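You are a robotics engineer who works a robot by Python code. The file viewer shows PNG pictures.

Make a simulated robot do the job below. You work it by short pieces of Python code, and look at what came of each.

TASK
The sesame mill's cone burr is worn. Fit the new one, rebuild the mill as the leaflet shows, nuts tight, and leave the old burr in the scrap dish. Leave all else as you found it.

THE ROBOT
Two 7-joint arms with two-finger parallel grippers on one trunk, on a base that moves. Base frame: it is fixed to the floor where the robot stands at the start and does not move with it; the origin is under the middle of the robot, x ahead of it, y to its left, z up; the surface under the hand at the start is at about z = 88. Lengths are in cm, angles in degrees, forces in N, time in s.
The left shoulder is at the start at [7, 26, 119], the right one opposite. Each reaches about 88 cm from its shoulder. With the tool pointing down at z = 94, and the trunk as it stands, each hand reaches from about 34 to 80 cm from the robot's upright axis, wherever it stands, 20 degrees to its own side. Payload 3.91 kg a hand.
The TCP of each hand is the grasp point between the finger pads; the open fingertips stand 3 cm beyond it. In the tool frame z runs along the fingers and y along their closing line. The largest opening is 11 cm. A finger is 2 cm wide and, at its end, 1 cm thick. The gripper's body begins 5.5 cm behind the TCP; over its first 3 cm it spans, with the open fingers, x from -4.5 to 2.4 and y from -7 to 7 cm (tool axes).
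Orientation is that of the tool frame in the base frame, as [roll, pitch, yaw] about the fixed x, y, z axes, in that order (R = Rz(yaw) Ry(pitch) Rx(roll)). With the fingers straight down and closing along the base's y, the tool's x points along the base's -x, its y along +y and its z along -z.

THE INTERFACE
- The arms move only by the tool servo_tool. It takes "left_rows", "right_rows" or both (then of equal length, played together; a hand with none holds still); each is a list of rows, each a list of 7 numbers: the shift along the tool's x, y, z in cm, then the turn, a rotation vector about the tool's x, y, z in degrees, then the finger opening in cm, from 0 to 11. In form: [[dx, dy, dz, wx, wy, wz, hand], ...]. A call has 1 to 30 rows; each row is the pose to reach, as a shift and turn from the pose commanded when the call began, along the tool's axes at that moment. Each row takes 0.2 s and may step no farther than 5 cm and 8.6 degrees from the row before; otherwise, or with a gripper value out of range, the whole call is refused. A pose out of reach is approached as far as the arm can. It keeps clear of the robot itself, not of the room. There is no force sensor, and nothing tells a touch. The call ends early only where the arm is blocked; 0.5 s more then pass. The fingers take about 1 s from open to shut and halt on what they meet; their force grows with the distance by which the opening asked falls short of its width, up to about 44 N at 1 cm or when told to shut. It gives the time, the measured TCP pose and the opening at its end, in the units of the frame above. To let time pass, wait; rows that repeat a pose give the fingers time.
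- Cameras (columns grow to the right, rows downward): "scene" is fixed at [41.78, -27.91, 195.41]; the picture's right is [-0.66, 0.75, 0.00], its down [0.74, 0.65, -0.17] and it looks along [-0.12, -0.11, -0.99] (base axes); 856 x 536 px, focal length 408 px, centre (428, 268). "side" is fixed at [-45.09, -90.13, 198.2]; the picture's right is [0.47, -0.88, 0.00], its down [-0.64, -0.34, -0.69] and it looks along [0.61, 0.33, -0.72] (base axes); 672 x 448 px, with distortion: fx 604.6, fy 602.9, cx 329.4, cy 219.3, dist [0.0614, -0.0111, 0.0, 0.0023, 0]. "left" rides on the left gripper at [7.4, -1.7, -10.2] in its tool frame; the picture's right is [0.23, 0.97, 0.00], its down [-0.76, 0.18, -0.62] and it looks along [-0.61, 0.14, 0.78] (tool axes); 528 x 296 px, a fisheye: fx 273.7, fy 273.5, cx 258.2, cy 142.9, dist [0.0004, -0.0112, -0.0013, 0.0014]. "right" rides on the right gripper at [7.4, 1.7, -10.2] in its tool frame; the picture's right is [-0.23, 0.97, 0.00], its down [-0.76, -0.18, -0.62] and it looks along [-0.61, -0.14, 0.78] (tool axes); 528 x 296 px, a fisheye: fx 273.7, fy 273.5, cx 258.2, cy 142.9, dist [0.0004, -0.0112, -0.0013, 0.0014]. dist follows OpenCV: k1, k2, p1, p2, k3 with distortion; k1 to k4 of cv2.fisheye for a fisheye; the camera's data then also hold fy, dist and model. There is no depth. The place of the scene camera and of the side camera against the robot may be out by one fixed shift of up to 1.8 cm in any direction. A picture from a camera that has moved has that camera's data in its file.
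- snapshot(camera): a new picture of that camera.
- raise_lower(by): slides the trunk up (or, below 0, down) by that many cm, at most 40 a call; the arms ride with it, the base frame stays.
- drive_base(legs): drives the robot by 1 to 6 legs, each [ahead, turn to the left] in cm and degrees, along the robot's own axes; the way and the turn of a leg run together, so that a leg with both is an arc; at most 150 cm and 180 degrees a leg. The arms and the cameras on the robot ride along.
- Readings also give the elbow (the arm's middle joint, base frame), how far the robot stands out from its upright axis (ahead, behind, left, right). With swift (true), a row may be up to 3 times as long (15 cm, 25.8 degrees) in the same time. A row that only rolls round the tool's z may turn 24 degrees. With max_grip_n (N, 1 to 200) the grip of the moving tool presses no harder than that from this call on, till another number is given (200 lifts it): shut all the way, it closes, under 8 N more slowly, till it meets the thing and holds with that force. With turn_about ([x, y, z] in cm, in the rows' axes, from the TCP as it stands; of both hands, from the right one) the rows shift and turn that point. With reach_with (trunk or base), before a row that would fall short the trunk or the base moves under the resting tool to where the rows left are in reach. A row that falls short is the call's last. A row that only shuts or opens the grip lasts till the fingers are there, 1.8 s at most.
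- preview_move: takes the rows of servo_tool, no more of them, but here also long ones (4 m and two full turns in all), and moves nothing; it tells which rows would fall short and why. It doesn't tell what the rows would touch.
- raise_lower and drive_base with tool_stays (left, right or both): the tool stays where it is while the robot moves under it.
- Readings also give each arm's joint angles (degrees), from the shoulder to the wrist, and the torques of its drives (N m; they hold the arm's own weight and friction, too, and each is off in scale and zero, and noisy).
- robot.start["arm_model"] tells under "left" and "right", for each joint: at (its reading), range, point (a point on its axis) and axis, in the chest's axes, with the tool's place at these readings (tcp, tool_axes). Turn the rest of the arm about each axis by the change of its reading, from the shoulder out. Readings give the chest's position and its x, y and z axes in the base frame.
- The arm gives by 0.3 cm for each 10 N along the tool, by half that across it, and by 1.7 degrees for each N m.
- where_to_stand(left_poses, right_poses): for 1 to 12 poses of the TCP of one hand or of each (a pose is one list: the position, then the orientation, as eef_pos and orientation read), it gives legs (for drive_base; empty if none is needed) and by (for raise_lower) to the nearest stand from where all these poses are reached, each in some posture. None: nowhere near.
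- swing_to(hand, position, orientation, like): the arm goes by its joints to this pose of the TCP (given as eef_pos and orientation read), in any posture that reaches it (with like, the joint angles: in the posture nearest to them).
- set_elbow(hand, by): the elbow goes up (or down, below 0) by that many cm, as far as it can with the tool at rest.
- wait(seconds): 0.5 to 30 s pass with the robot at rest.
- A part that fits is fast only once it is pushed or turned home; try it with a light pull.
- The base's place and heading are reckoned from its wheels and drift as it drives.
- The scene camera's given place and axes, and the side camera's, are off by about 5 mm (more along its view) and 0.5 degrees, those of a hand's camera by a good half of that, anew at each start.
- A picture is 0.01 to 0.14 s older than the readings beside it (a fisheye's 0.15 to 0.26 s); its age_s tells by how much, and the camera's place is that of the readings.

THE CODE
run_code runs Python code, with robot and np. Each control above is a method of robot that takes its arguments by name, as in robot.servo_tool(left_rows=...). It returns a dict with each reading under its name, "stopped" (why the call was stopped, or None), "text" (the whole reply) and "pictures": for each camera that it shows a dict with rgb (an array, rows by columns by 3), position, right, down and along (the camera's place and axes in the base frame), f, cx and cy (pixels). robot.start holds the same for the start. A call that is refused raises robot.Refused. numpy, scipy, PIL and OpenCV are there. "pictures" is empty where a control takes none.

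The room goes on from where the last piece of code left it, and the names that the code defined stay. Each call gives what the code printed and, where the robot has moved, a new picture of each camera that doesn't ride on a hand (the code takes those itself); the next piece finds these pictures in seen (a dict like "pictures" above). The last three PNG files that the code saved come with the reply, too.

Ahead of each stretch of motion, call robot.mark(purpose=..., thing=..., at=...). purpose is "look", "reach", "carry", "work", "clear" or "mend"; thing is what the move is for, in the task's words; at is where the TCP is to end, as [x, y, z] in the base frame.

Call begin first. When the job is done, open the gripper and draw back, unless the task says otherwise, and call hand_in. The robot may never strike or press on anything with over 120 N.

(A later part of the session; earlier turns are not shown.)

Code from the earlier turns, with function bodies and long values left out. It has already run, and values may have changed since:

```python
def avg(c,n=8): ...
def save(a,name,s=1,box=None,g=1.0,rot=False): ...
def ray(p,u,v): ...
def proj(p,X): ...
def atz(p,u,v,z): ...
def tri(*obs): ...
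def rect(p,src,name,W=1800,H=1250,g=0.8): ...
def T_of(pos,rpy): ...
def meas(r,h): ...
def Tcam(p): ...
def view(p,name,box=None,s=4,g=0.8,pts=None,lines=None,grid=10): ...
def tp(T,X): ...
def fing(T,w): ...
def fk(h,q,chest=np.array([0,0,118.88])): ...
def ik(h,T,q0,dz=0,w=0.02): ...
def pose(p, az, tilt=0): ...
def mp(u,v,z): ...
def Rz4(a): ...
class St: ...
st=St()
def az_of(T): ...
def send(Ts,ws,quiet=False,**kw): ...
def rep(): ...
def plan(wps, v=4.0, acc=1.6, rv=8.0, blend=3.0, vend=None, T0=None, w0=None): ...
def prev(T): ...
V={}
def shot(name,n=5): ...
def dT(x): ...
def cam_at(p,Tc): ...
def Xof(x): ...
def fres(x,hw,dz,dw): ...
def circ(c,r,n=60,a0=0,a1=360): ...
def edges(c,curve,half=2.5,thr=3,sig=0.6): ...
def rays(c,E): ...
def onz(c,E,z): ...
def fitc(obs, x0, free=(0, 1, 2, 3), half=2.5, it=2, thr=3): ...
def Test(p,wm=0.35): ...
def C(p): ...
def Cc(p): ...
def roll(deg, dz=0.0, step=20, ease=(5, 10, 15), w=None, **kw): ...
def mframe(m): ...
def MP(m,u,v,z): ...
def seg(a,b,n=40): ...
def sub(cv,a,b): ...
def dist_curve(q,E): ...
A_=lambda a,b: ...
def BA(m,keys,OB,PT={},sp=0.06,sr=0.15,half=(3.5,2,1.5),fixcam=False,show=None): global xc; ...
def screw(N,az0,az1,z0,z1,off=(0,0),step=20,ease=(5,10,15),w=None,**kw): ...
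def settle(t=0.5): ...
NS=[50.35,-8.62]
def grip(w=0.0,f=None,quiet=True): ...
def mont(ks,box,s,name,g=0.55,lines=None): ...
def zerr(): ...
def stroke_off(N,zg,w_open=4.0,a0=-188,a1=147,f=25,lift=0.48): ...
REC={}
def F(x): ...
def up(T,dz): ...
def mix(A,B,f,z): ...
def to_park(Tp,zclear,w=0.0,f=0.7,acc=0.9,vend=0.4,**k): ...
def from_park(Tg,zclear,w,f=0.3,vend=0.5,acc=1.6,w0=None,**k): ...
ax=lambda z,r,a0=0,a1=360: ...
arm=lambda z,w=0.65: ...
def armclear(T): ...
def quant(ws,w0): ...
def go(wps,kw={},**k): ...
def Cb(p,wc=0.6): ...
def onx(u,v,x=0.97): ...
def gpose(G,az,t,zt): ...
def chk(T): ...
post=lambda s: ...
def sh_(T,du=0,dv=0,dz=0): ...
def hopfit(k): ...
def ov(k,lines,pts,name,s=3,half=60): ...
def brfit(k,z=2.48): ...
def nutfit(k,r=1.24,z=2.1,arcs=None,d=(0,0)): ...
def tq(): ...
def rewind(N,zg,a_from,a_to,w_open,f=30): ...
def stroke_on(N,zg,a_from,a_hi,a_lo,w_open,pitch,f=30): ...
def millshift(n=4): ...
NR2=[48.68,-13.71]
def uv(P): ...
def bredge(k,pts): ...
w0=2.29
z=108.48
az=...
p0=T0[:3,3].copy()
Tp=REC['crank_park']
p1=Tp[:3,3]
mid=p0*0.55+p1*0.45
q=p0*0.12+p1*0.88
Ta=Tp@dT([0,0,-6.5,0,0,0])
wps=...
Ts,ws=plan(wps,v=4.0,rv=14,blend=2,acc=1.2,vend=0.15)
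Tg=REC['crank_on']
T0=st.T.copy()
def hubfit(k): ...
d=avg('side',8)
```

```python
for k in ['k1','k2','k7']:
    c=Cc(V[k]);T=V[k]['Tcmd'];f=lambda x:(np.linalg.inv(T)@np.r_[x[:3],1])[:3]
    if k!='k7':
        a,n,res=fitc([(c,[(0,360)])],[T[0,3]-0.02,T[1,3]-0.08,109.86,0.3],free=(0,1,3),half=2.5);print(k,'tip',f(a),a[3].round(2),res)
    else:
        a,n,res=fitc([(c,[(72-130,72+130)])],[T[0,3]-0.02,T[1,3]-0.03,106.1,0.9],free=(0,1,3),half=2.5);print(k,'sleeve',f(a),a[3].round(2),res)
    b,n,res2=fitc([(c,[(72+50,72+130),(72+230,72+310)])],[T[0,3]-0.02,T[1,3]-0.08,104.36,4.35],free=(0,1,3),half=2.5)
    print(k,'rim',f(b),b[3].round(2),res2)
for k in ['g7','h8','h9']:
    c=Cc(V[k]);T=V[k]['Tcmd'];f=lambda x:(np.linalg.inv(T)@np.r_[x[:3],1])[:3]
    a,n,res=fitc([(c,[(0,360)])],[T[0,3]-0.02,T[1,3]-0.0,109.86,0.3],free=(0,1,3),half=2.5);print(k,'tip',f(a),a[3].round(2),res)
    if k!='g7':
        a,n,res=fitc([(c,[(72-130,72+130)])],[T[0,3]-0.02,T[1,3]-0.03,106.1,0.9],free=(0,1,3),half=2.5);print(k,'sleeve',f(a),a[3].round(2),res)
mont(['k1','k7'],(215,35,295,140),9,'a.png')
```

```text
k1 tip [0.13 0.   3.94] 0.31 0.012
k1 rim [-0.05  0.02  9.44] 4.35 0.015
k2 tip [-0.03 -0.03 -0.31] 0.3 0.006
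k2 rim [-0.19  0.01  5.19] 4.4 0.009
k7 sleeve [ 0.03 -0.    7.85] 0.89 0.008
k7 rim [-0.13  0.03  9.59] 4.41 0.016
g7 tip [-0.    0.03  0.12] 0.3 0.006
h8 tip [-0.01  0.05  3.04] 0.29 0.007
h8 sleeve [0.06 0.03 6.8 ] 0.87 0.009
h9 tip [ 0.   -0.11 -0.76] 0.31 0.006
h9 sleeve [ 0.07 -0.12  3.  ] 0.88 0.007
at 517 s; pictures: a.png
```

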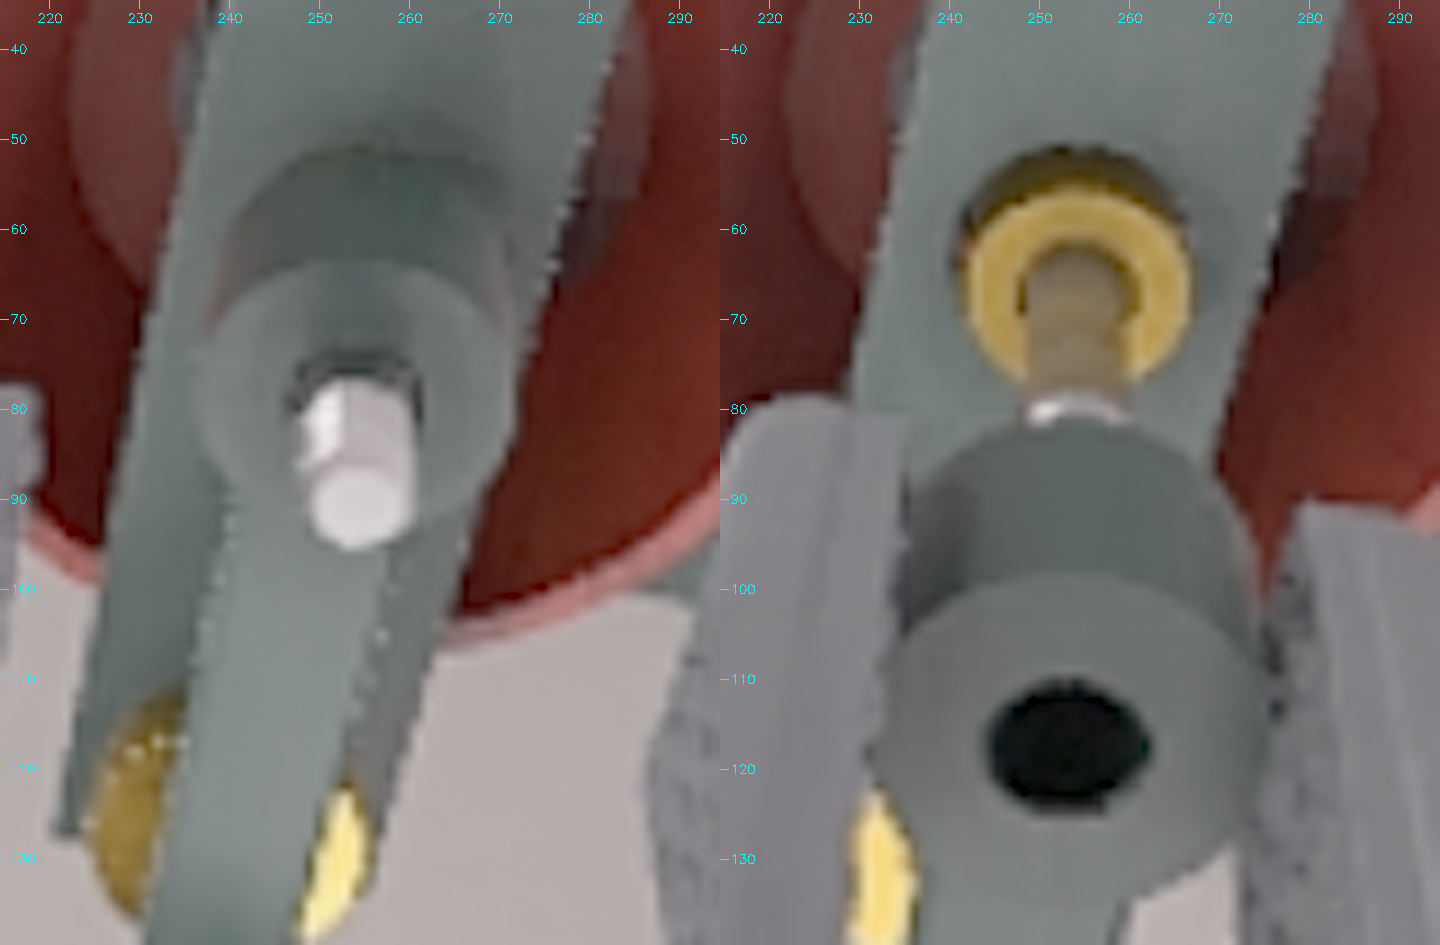

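```python
Te=Tg@dT([0.09,0,0,0,0,0])
go([(up(Te,4.05),0),(up(Te,3.0),0)],v=0.35,acc=0.2,vend=0.12,blend=0.15)
print('zerr',zerr());shot('k8');hubfit('k8')
mont(['k7','k8'],(215,35,295,190),6,'a.png')
```

```text
t 518.4 cmd [ 50.39  -8.5  112.55] az 72.0 err [-0.04 -0.03 -0.05] rot [-0.2 -0.1  0.1] w 2.32 q [131.7, 13.3, -115.4, 101.3, -67.7, 36.7, 90.6] tq [18.18, 0.88, 5.93, -5.45, 0.19, -0.12, -0.19]
zerr 0.02326839949415671
k8 camTCP-cmd [-0.19 -0.18 -0.  ] rot [-0.06 -0.04  0.05]
k8 [-0.19 -0.    0.47  0.01] [-0.03  0.12  1.2   0.02] [-0.04  0.24  1.2   0.03]
at 518 s; pictures: scene, side, a.png
```

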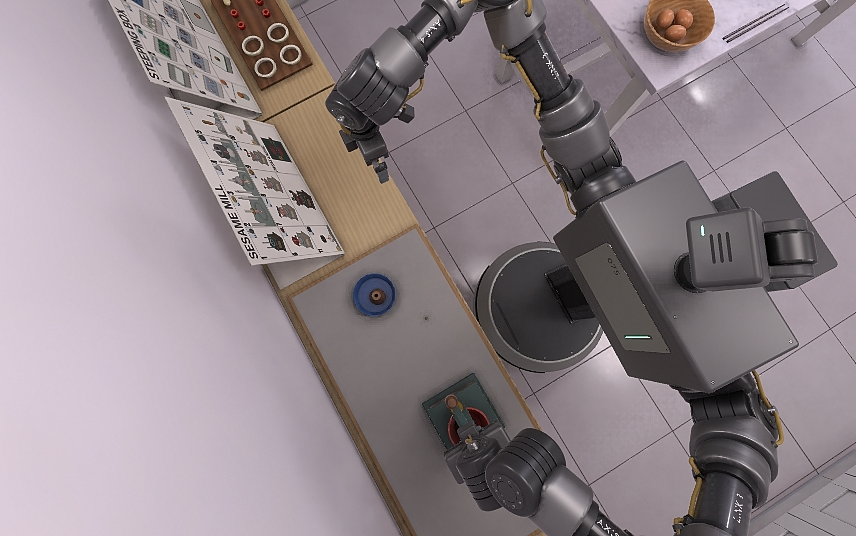

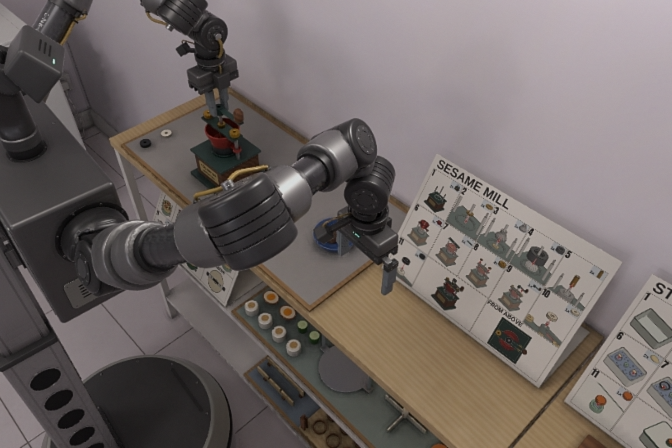

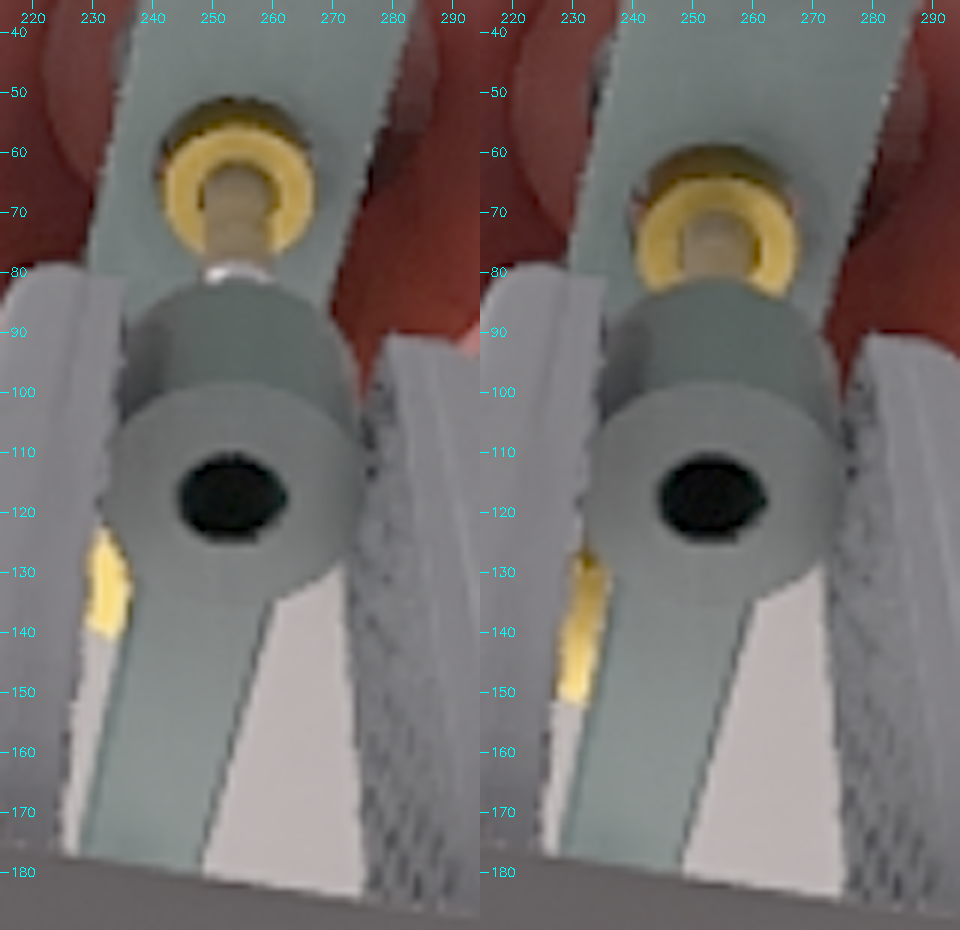

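```python
go([(up(Te,-0.12),0)],v=0.9,acc=0.4,vend=0.1)
print('zerr',zerr());shot('k9');hubfit('k9')
mont(['k2','k9'],(215,45,295,190),6.5,'a.png')
d=avg('side',8);view(d,'c.png',(185,85,275,175),10,g=0.6);
```

```text
t 520.5 cmd [ 50.39  -8.5  109.43] az 72.0 err [ 0.06 -0.16 -0.05] rot [-0.2 -0.1  0.1] w 2.32 q [128.7, 13.5, -116.5, 103.6, -65.1, 32.6, 92.9] tq [18.14, 1.42, 5.99, -5.02, 0.13, -0.03, -0.19]
zerr 0.02269489308480388
k9 camTCP-cmd [-0.08 -0.16 -0.  ] rot [-0.05 -0.03  0.04]
k9 [-0.17  0.01  0.48  0.01] [0.14 0.02 1.2  0.02] [-0.   -0.08  1.2   0.04]
at 521 s; pictures: scene, side, a.png, c.png
```

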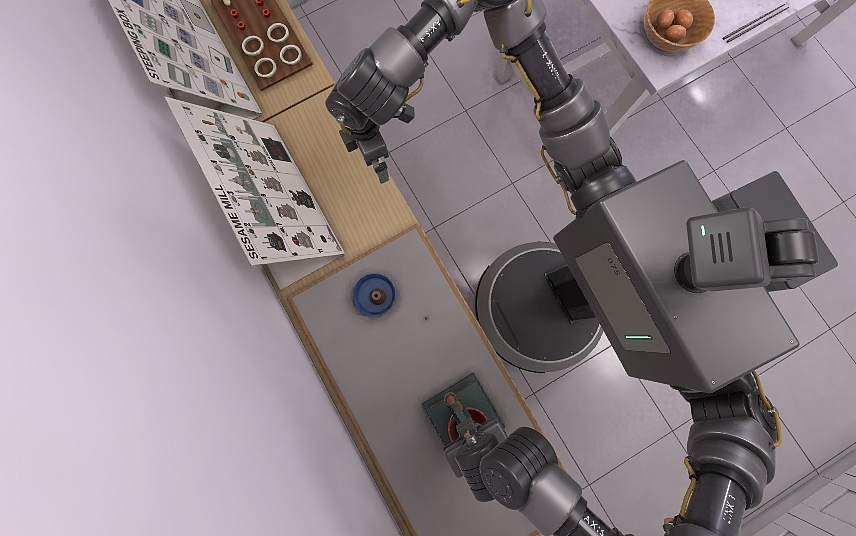

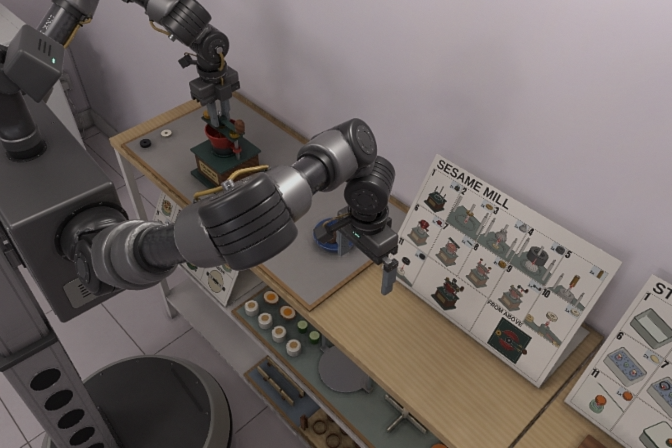

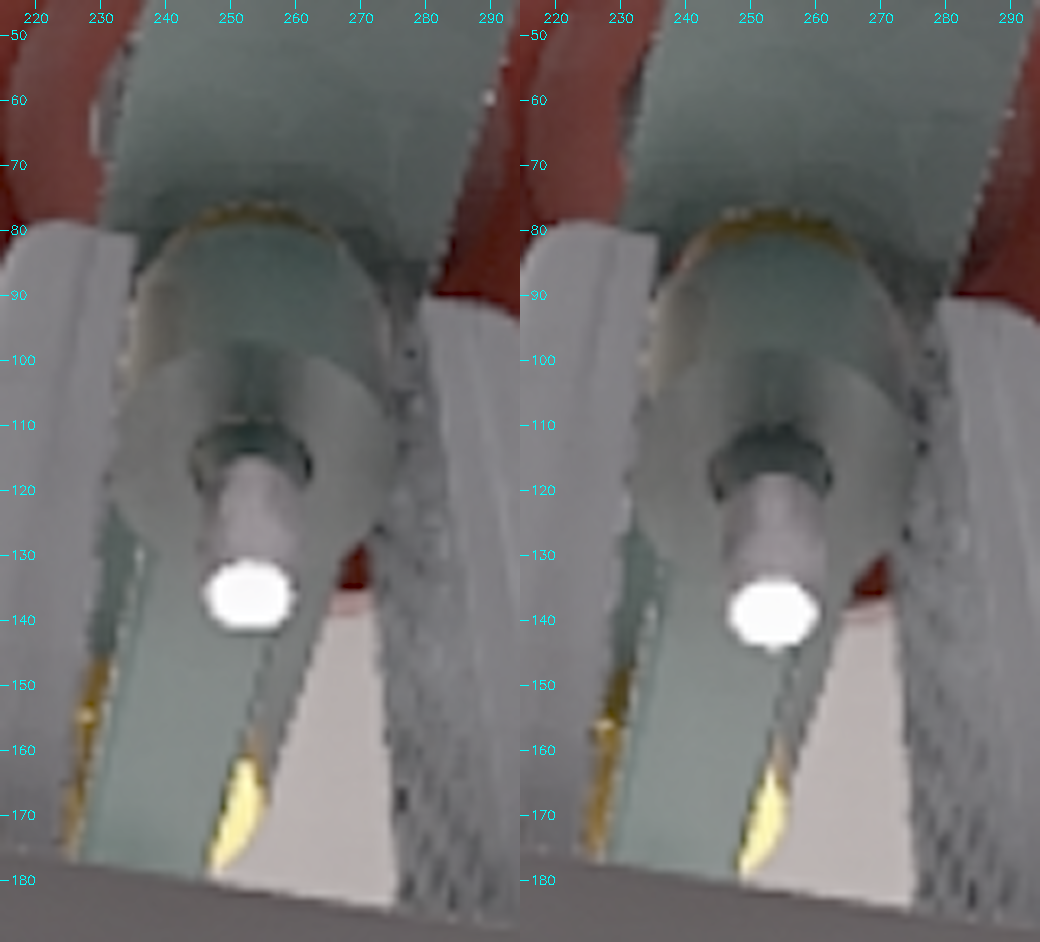

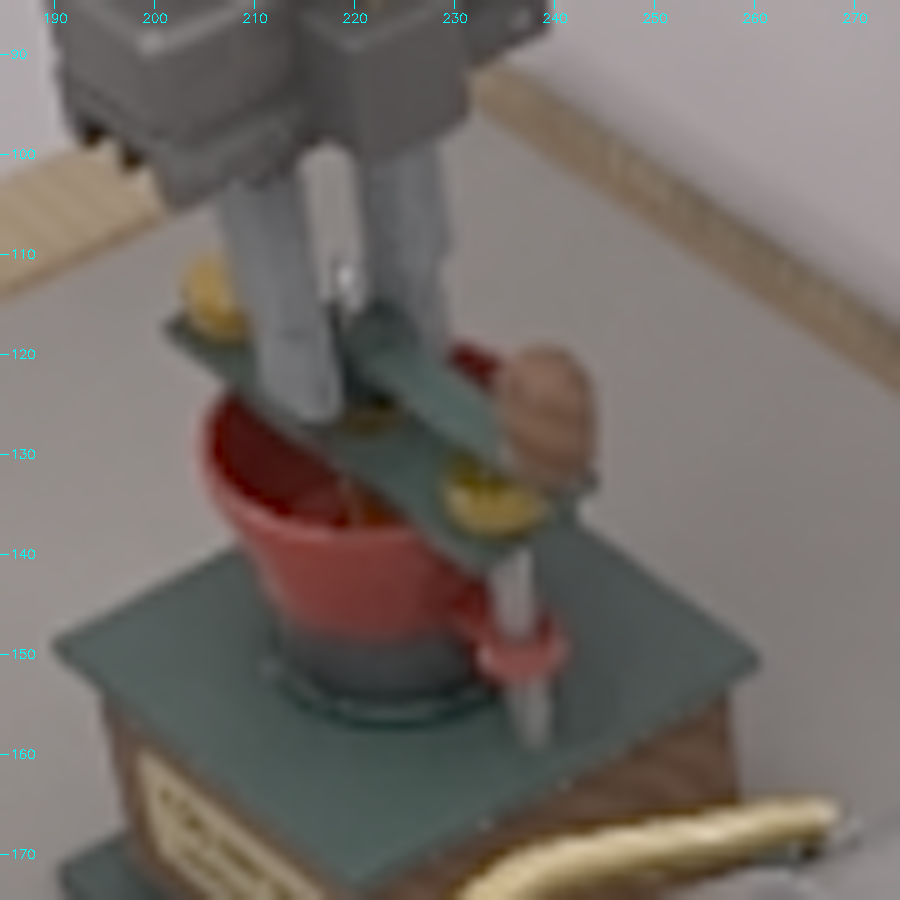

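```python
T0=st.T.copy();A=up(T0,5.5)
robot.mark(purpose='clear',thing='crank',at=[float(x) for x in A[:3,3]])
grip(3.8)
shot('k10')
Tp=REC['wash_park']
robot.mark(purpose='reach',thing='white washer',at=[float(x) for x in Tp[:3,3]])
go([(A,3.8),(mix(A,Tp,0.7,111),4.4),(up(Tp,7),4.4),(Tp,4.4)],blend=2,acc=1.2,vend=0.15)
shot('w4')
mont(['k9','k10'],(215,45,295,190),6.5,'b.png')
mont(['w2','w3','w4'],(200,50,310,160),4.8,'a.png')
d=avg('side',8);view(d,'c.png',(185,85,275,175),10,g=0.6);
```

```text
k10 camTCP-cmd [-0.06 -0.19 -0.02] rot [-0.05  0.01  0.03]
t 526.9 cmd [56.17 17.39 91.92] az 72.0 err [ 0.04 -0.01 -0.06] rot [-0.2 -0.1  0.1] w 4.44 q [112.7, 52.2, -126.1, 116.8, -67.9, 4.3, 65.6] tq [15.86, -4.87, 7.08, -1.82, 0.18, -0.09, -0.16]
w4 camTCP-cmd [-0.13  0.01  0.08] rot [-0.06 -0.1  -0.07]
at 527 s; pictures: scene, side, b.png, a.png, c.png
```

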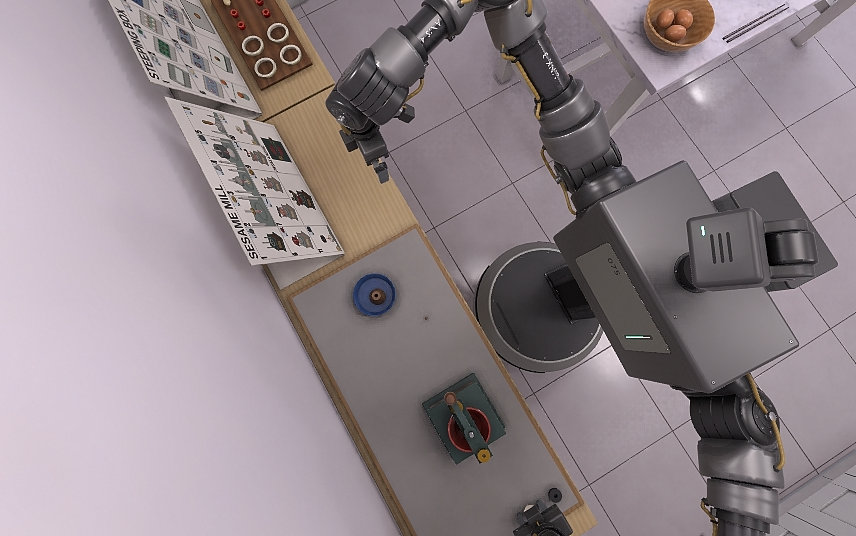

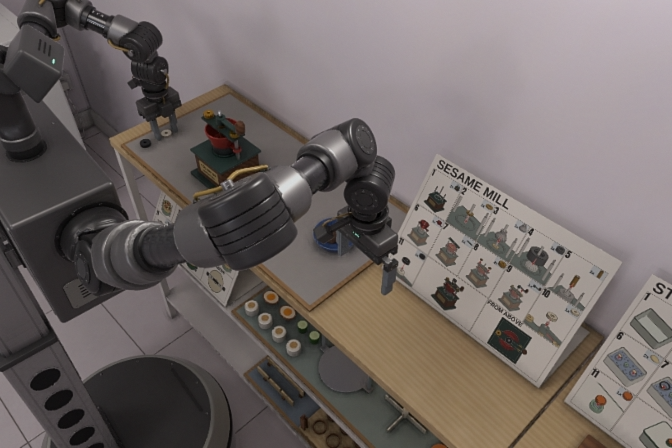

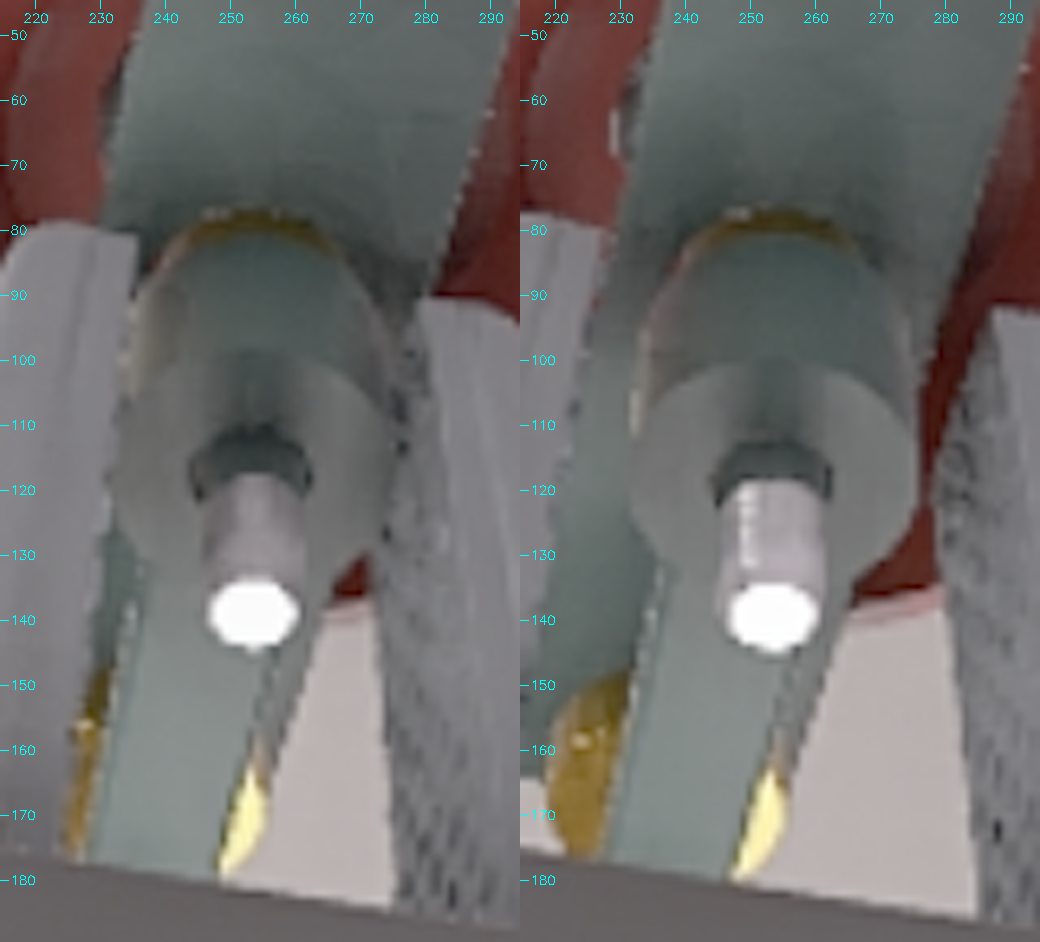

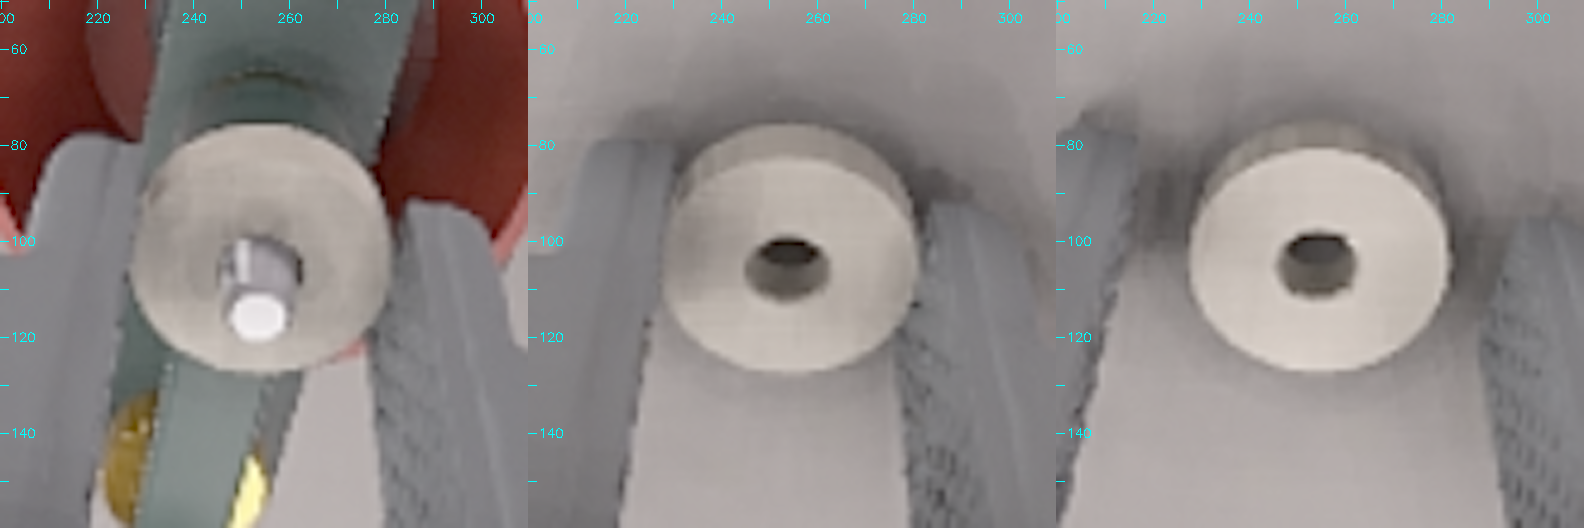

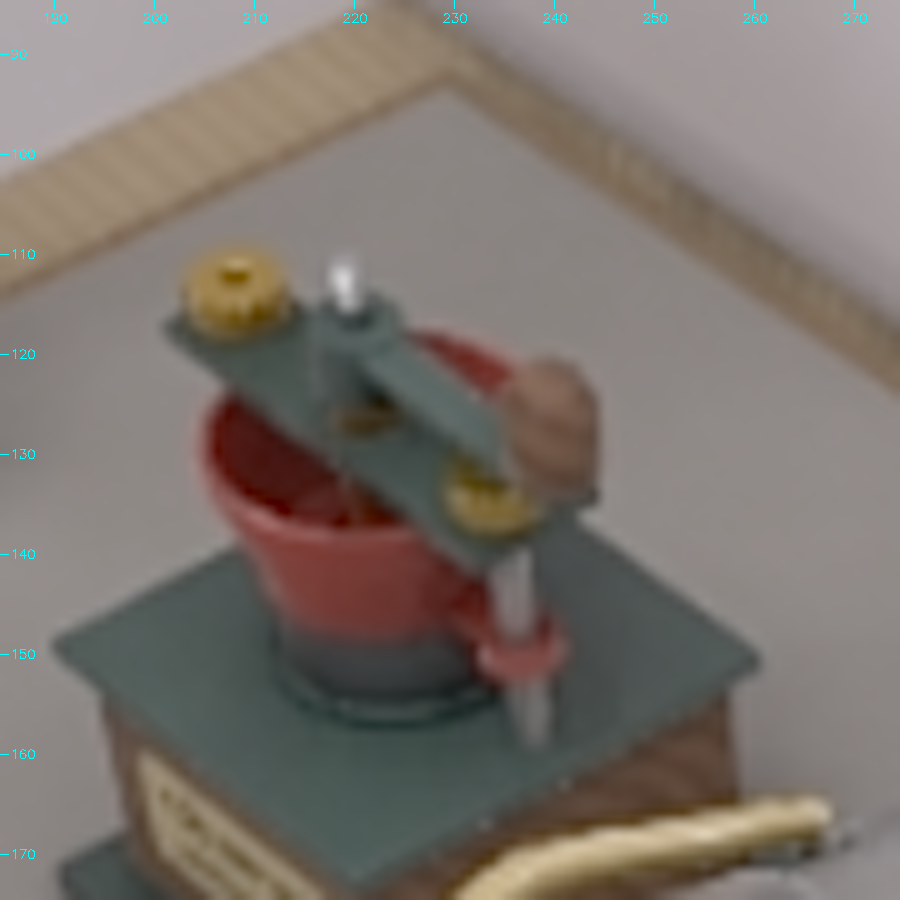

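```python
grip(0,15)
shot('w5')
def washfit(k):
    c=Cc(V[k]);T=V[k]['Tcmd'];f=lambda x:(np.linalg.inv(T)@np.r_[x[:3],1])[:3];az=az_of(T)
    P=(T@np.array([0,0,2.4,1]))[:3]
    a,n,res=fitc([(c,[(az+110,az+250)])],[*P,1.5],free=(0,1),half=2.5)
    b,n,res2=fitc([(c,[(0,360)])],[*P,0.48],free=(0,1,3),half=2.5)
    print(k,'outer',f(a),res,'hole',f(b),b[3].round(2),res2);return f(a)
o0=washfit('w2');washfit('w3');o=washfit('w5')
Tg=REC['wash_on']@dT([o0[0]-o[0]+0.02,o0[1]-o[1],0,0,0,0])
robot.mark(purpose='carry',thing='white washer',at=[float(x) for x in Tg[:3,3]])
T0=st.T.copy()
go([(up(T0,11),0),(mix(T0,Tg,0.4,115),0),(up(Tg,6),0),(up(Tg,2.4),0)],blend=2,acc=1.0,vend=0.12)
shot('w6');washfit('w6')
for k in ['w1','w2','w6']:
    c=Cc(V[k]);T=V[k]['Tcmd'];f=lambda x:(np.linalg.inv(T)@np.r_[x[:3],1])[:3]
    b,n,res2=fitc([(c,[(72+50,72+130),(72+230,72+310)])],[T[0,3]-0.02,T[1,3]-0.08,104.36,4.35],free=(0,1,3),half=2.5)
    print(k,'rim',f(b),b[3].round(2),res2)
mont(['w1','w2','w6'],(205,35,305,150),5.2,'a.png')
```

```text
w5 camTCP-cmd [-0.11  0.01  0.05] rot [-0.07 -0.09 -0.07]
w2 outer [ 0.07 -0.02  2.4 ] 0.009 hole [0.02 0.02 2.4 ] 0.46 0.02
w3 outer [ 0.08 -0.01  2.4 ] 0.008 hole [ 0.01 -0.02  2.4 ] 0.45 0.023
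w5 outer [0.  0.  2.4] 0.007 hole [ 0.01 -0.03  2.4 ] 0.45 0.011
t 534.8 cmd [ 50.36  -8.5  113.6 ] az 72.0 err [-0.04 -0.06 -0.18] rot [-0.2 -0.   0.1] w 2.93 q [132.8, 13.2, -115.2, 100.5, -68.2, 38.1, 89.8] tq [17.54, 1.92, 5.83, -5.13, 0.15, -0.06, -0.15]
w6 camTCP-cmd [-0.14 -0.08 -0.11] rot [-0.12 -0.07 -0.  ]
w6 outer [ 0.   -0.01  2.4 ] 0.011 hole [ 0.02 -0.03  2.4 ] 0.46 0.011
w1 rim [-0.07 -0.11  9.64] 4.24 0.015
w2 rim [-0.09 -0.01  6.84] 4.41 0.009
w6 rim [-0.16  0.07  9.24] 4.38 0.01
at 535 s; pictures: scene, side, a.png
```

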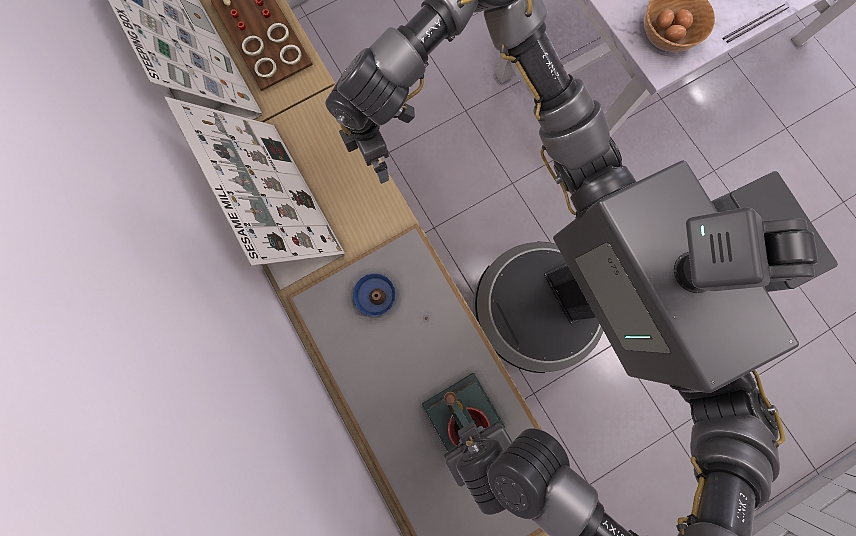

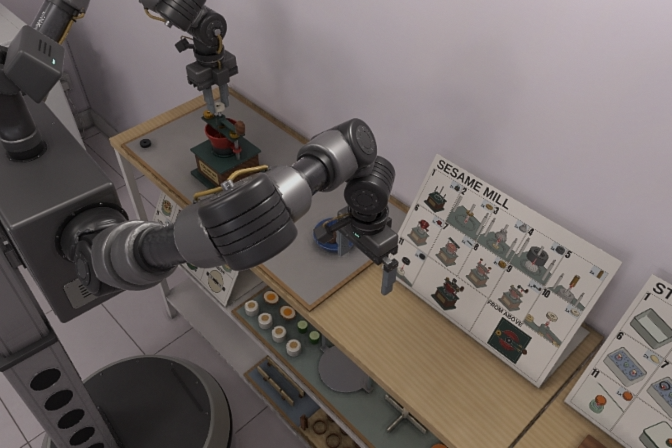

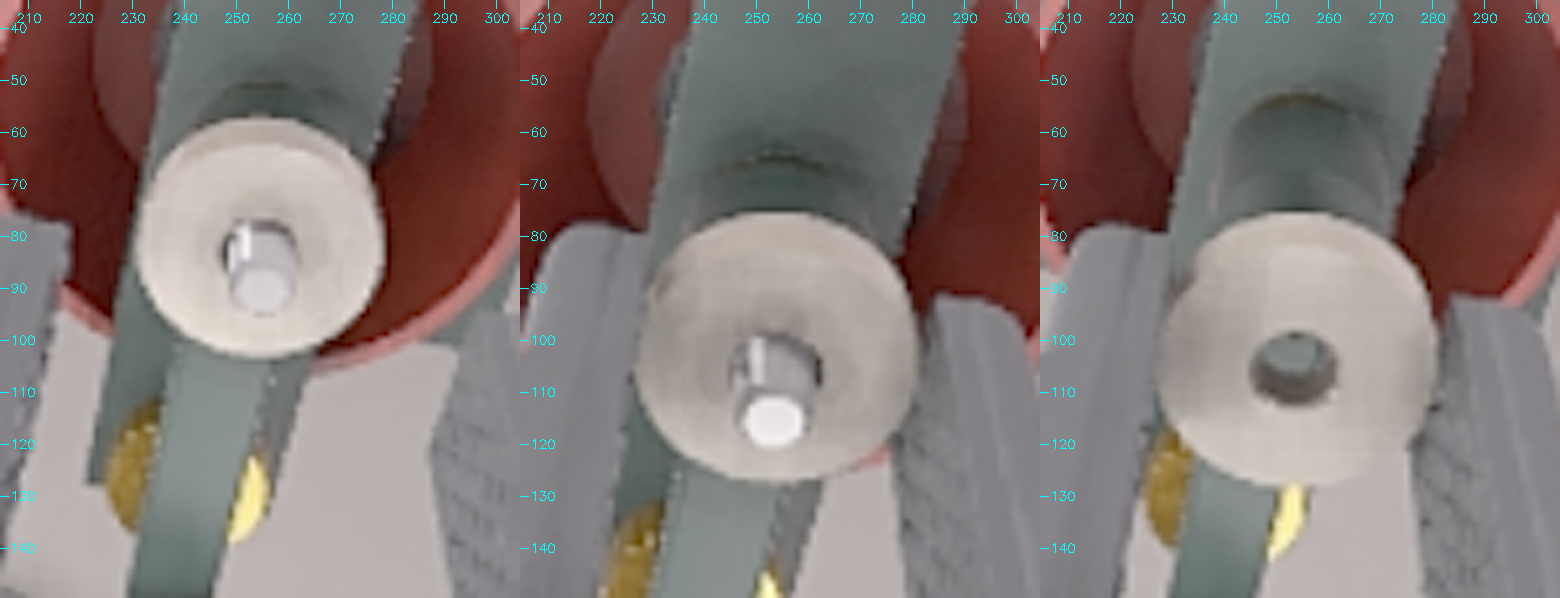

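```python
Te=Tg@dT([-0.06,0.04,0,0,0,0])
go([(up(Te,2.05),0),(up(Te,1.2),0)],v=0.35,acc=0.2,vend=0.15,blend=0.15)
e=zerr();shot('w7');o2=washfit('w7');print('zerr',e)
if e<0.12 and np.linalg.norm(o2[:2]-o[:2])<0.06:
    go([(up(Te,-0.05),0)],v=0.5,acc=0.3,vend=0.1)
    print('zerr',zerr());shot('w8');washfit('w8')
    mont(['w2','w7','w8'],(205,35,305,150),5.2,'a.png')
else: mont(['w2','w7'],(205,35,305,150),5.2,'a.png')
d=avg('side',8);view(d,'c.png',(185,85,275,175),10,g=0.6);
```

```text
t 536.3 cmd [ 50.38  -8.57 112.4 ] az 72.0 err [-0.11 -0.01 -0.13] rot [-0.2 -0.1  0.1] w 2.93 q [131.4, 13.4, -115.1, 101.6, -67.6, 36.2, 90.9] tq [17.95, 2.02, 5.74, -4.52, -0.11, 0.04, -0.1]
w7 camTCP-cmd [-0.2  -0.16 -0.12] rot [-0.1  -0.24  0.05]
w7 outer [ 0.  -0.   2.4] 0.011 hole [-0.05 -0.01  2.4 ] 0.39 0.014
zerr -0.07269538602763248
t 537.7 cmd [ 50.38  -8.57 111.15] az 72.0 err [-0.13 -0.04 -0.01] rot [-0.2 -0.1  0.1] w 2.93 q [130.1, 13.6, -115.1, 102.3, -67.2, 34.7, 91.6] tq [17.0, 0.87, 4.71, -4.81, -0.18, -0.1, -0.17]
zerr 0.09875784918190789
w8 camTCP-cmd [-0.26 -0.07  0.11] rot [-0.2  -0.09 -0.04]
w8 outer [-0.   0.   2.4] 0.009 hole [0.03 0.04 2.4 ] 0.43 0.026
at 538 s; pictures: scene, side, a.png, c.png
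```

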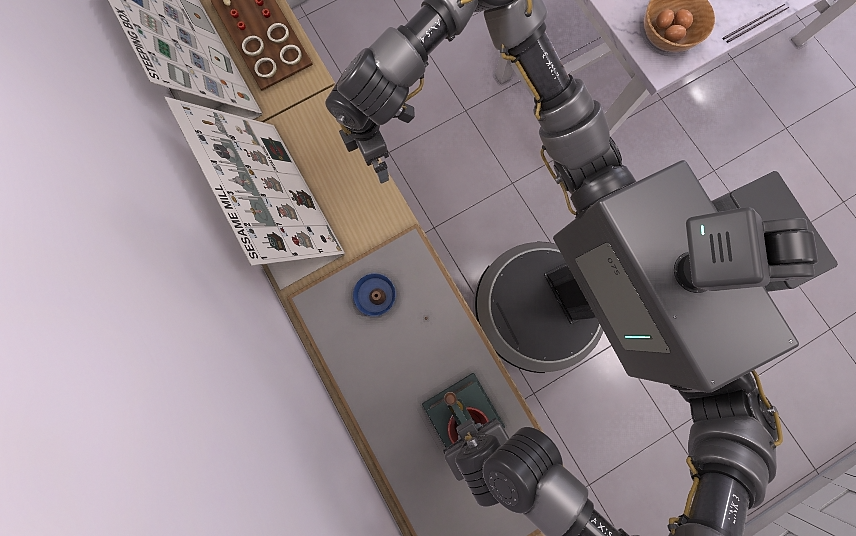

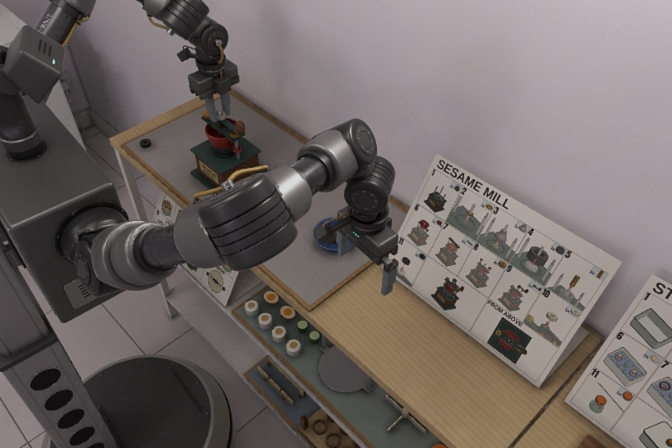

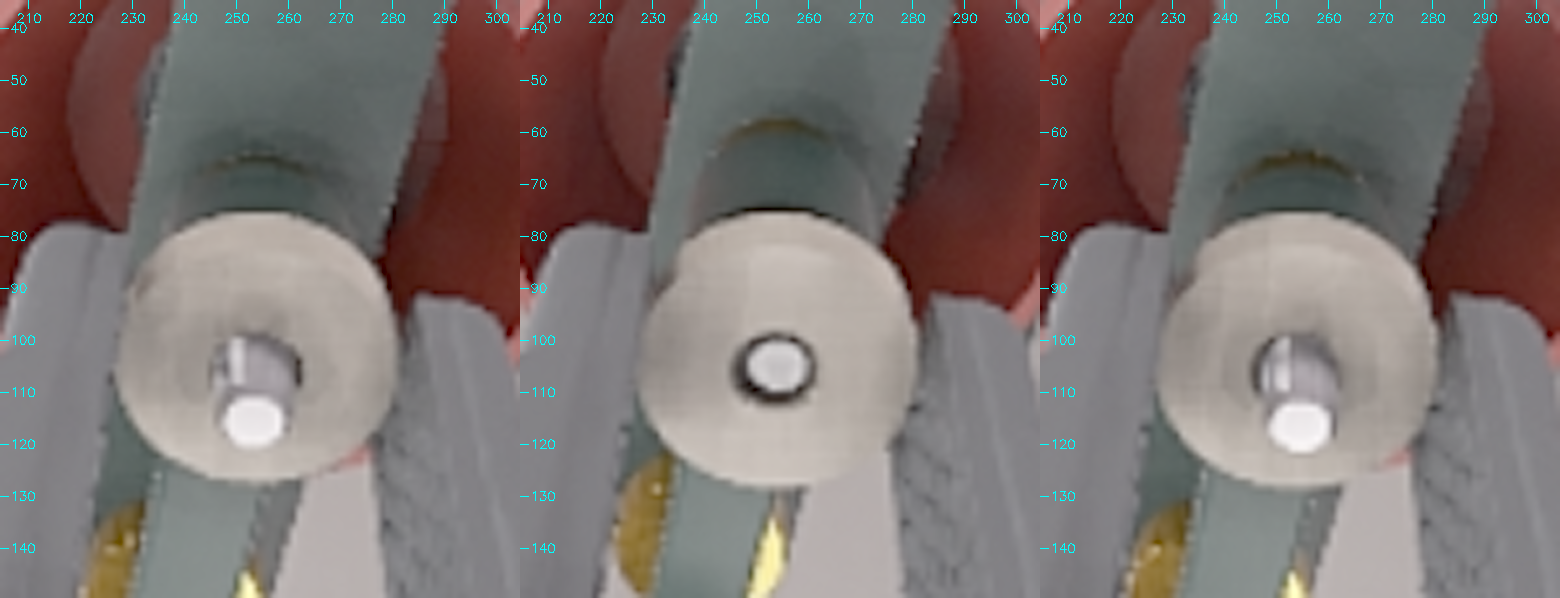

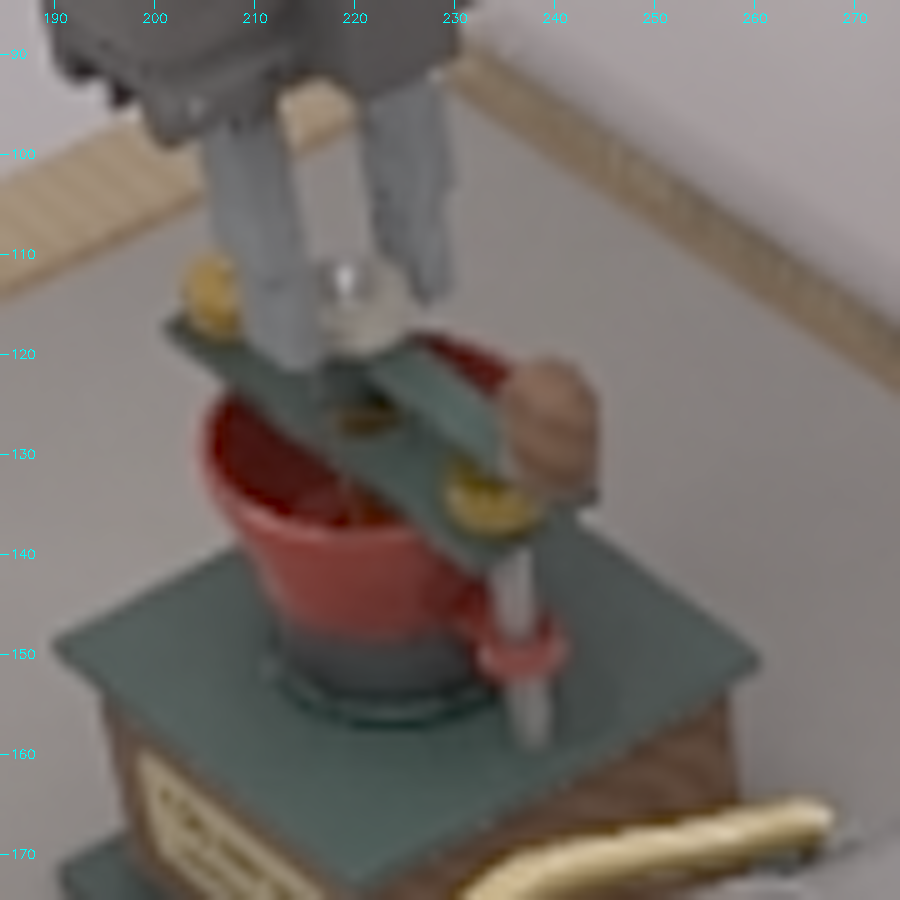

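```python
T0=st.T.copy();A=up(T0,4.5)
robot.mark(purpose='clear',thing='white washer',at=[float(x) for x in A[:3,3]])
grip(4.4)
shot('w9')
Tp=REC['top_park']
robot.mark(purpose='reach',thing='black top nut',at=[float(x) for x in Tp[:3,3]])
go([(A,4.4),(mix(A,Tp,0.7,111),4.4),(up(Tp,7),4.4),(Tp,4.4)],blend=2,acc=1.2,vend=0.15)
shot('t1')
for k in ['a4','a5','b0','b1','c1','c2','c3']: print(k,V[k]['Tcmd'][:3,3],round(az_of(V[k]['Tcmd'])),V[k]['w'])
mont(['b1','c2','c3','t1'],(205,55,305,155),3.9,'a.png',g=0.45)
d=avg('side',8);view(d,'c.png',(185,85,275,175),10,g=0.6);
```

```text
w9 camTCP-cmd [-0.19 -0.13 -0.04] rot [-0.17 -0.09  0.08]
t 544.6 cmd [49.48 19.52 91.95] az 147.0 err [ 0.15  0.05 -0.06] rot [-0.   0.2  0.1] w 4.37 q [117.0, 56.4, -130.4, 132.2, -67.6, -0.3, 150.0] tq [13.46, -5.76, 6.36, -0.94, 0.13, -0.04, -0.16]
t1 camTCP-cmd [ 0.03 -0.08  0.04] rot [-0.07  0.16  0.03]
a4 [ 50.44  -8.6  112.1 ] 176 2.81
a5 [ 50.44  -8.6  112.15] -94 2.81
b0 [ 50.35  -8.62 112.92] 147 2.89
b1 [ 50.35  -8.62 113.04] 147 2.76
c1 [49.48 19.52 94.  ] 147 2.76
c2 [49.48 19.52 91.4 ] 147 2.76
c3 [49.48 19.52 91.95] 147 4.36
at 545 s; pictures: scene, side, a.png, c.png
```

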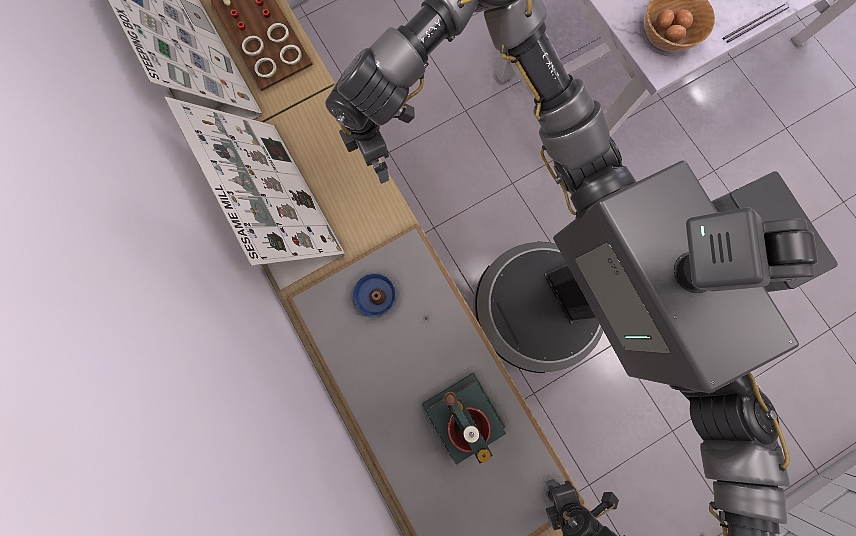

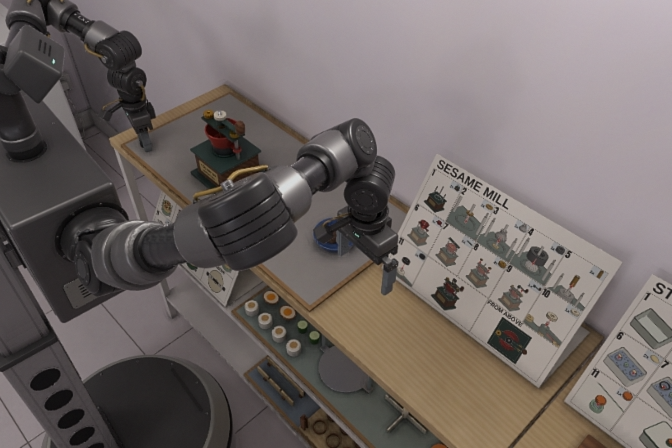

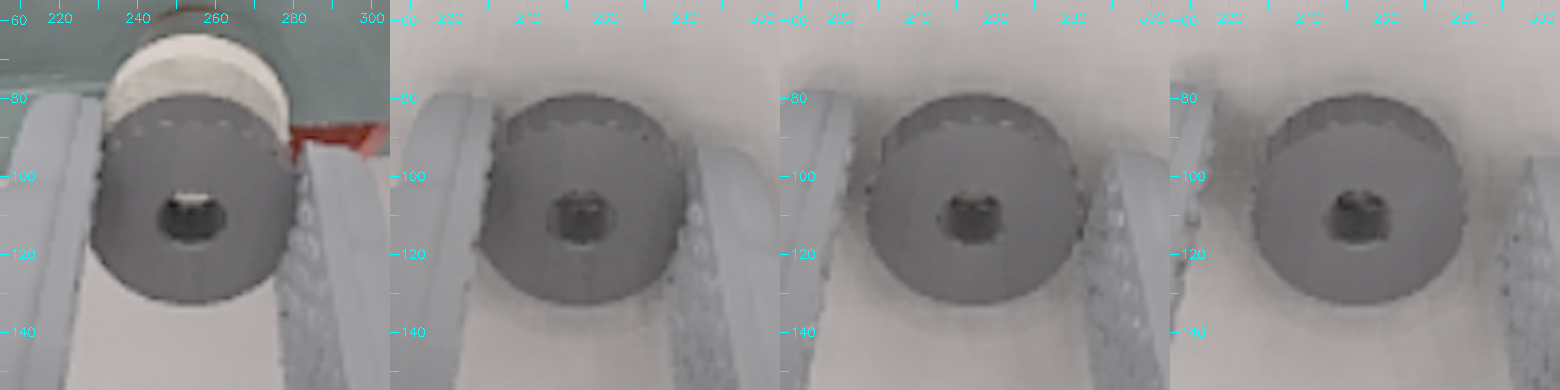

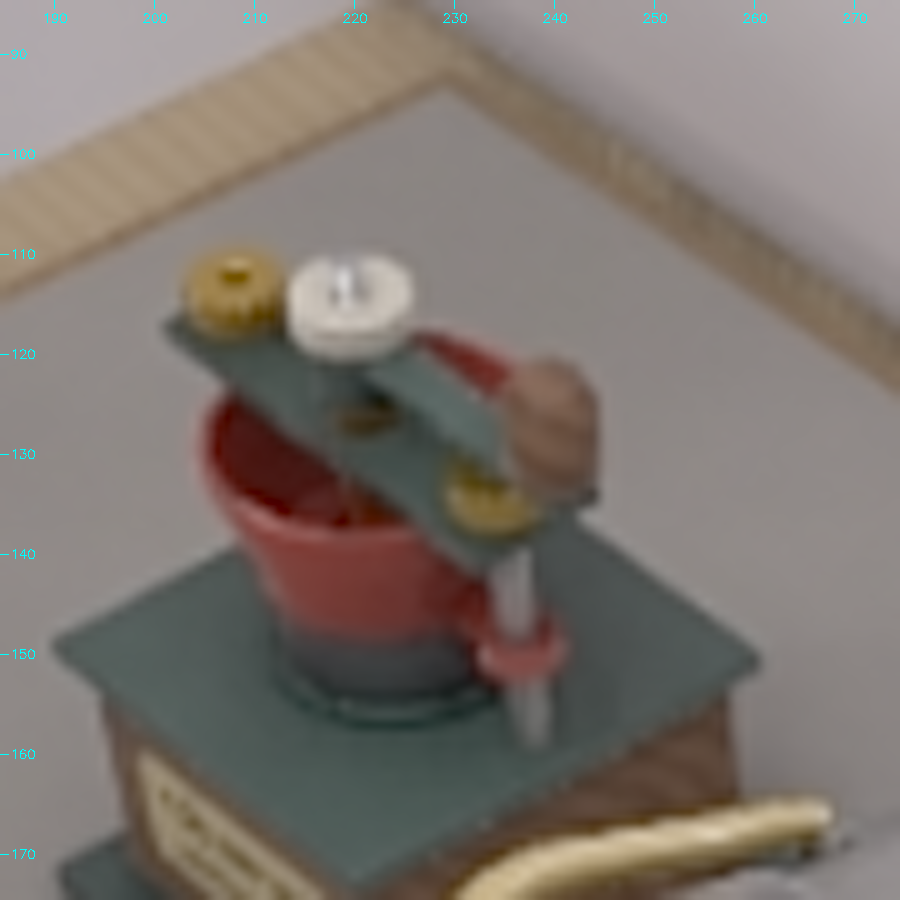

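```python
grip(0,30)
shot('t2')
ob=nutfit('b1',1.5,2.0);nutfit('a4',1.5,2.0);o=nutfit('t2',1.5,2.0)
Tg=pose([NS[0],NS[1],113.7],147)@dT([ob[0]-o[0],ob[1]-o[1],0,0,0,0])
robot.mark(purpose='carry',thing='black top nut',at=[NS[0],NS[1],112.5])
T0=st.T.copy()
go([(up(T0,11),0),(mix(T0,Tg,0.4,115),0),(up(Tg,3.6),0),(Tg,0)],blend=2,acc=1.0,vend=0.12)
shot('t3');nutfit('t3',1.5,2.0)
for k in ['b0','b1','t3']:
    c=Cc(V[k]);T=V[k]['Tcmd'];f=lambda x:(np.linalg.inv(T)@np.r_[x[:3],1])[:3]
    b,n,res2=fitc([(c,[(147-75,147+75)])],[T[0,3]-0.02,T[1,3]-0.08,104.36,4.35],free=(0,1,3),half=2.5)
    a,n,res=fitc([(c,[(147-60,147+60)])],[T[0,3],T[1,3],108.1,1.5],free=(0,1),half=2.5)
    print(k,'rim',f(b),b[3].round(2),res2,'washer',f(a),res)
mont(['b1','t3'],(170,10,340,160),4.6,'a.png',g=0.5)
```

```text
t2 camTCP-cmd [-0.04  0.04  0.16] rot [0.01 0.05 0.07]
b1 nut in tool [-0.04 -0.01  2.  ] 0.011 [[253.54 110.47]]
a4 nut in tool [0.06 0.01 2.  ] 0.012 [[254.32 108.89]]
t2 nut in tool [-0.15 -0.01  2.  ] 0.01 [[253.14 112.11]]
t 552.2 cmd [ 50.26  -8.56 113.7 ] az 147.0 err [-0.04 -0.09 -0.01] rot [ 0.  -0.2  0.1] w 2.77 q [132.8, 13.2, -114.9, 100.4, -68.5, 38.2, 164.9] tq [17.44, 1.85, 6.0, -4.72, 0.17, -0.06, -0.11]
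t3 camTCP-cmd [-0.22  0.01  0.06] rot [-0.05 -0.24 -0.07]
t3 nut in tool [-0.14 -0.01  2.  ] 0.011 [[253.22 111.96]]
b0 rim [-0.13  0.02  8.56] 4.42 0.01 washer [-0.12  0.02  4.82] 0.007
b1 rim [ 0.02 -0.    8.68] 4.3 0.01 washer [-0.01  0.02  4.94] 0.006
t3 rim [-0.02  0.04  9.34] 4.29 0.013 washer [-0.08  0.02  5.6 ] 0.006
at 552 s; pictures: scene, side, a.png
```

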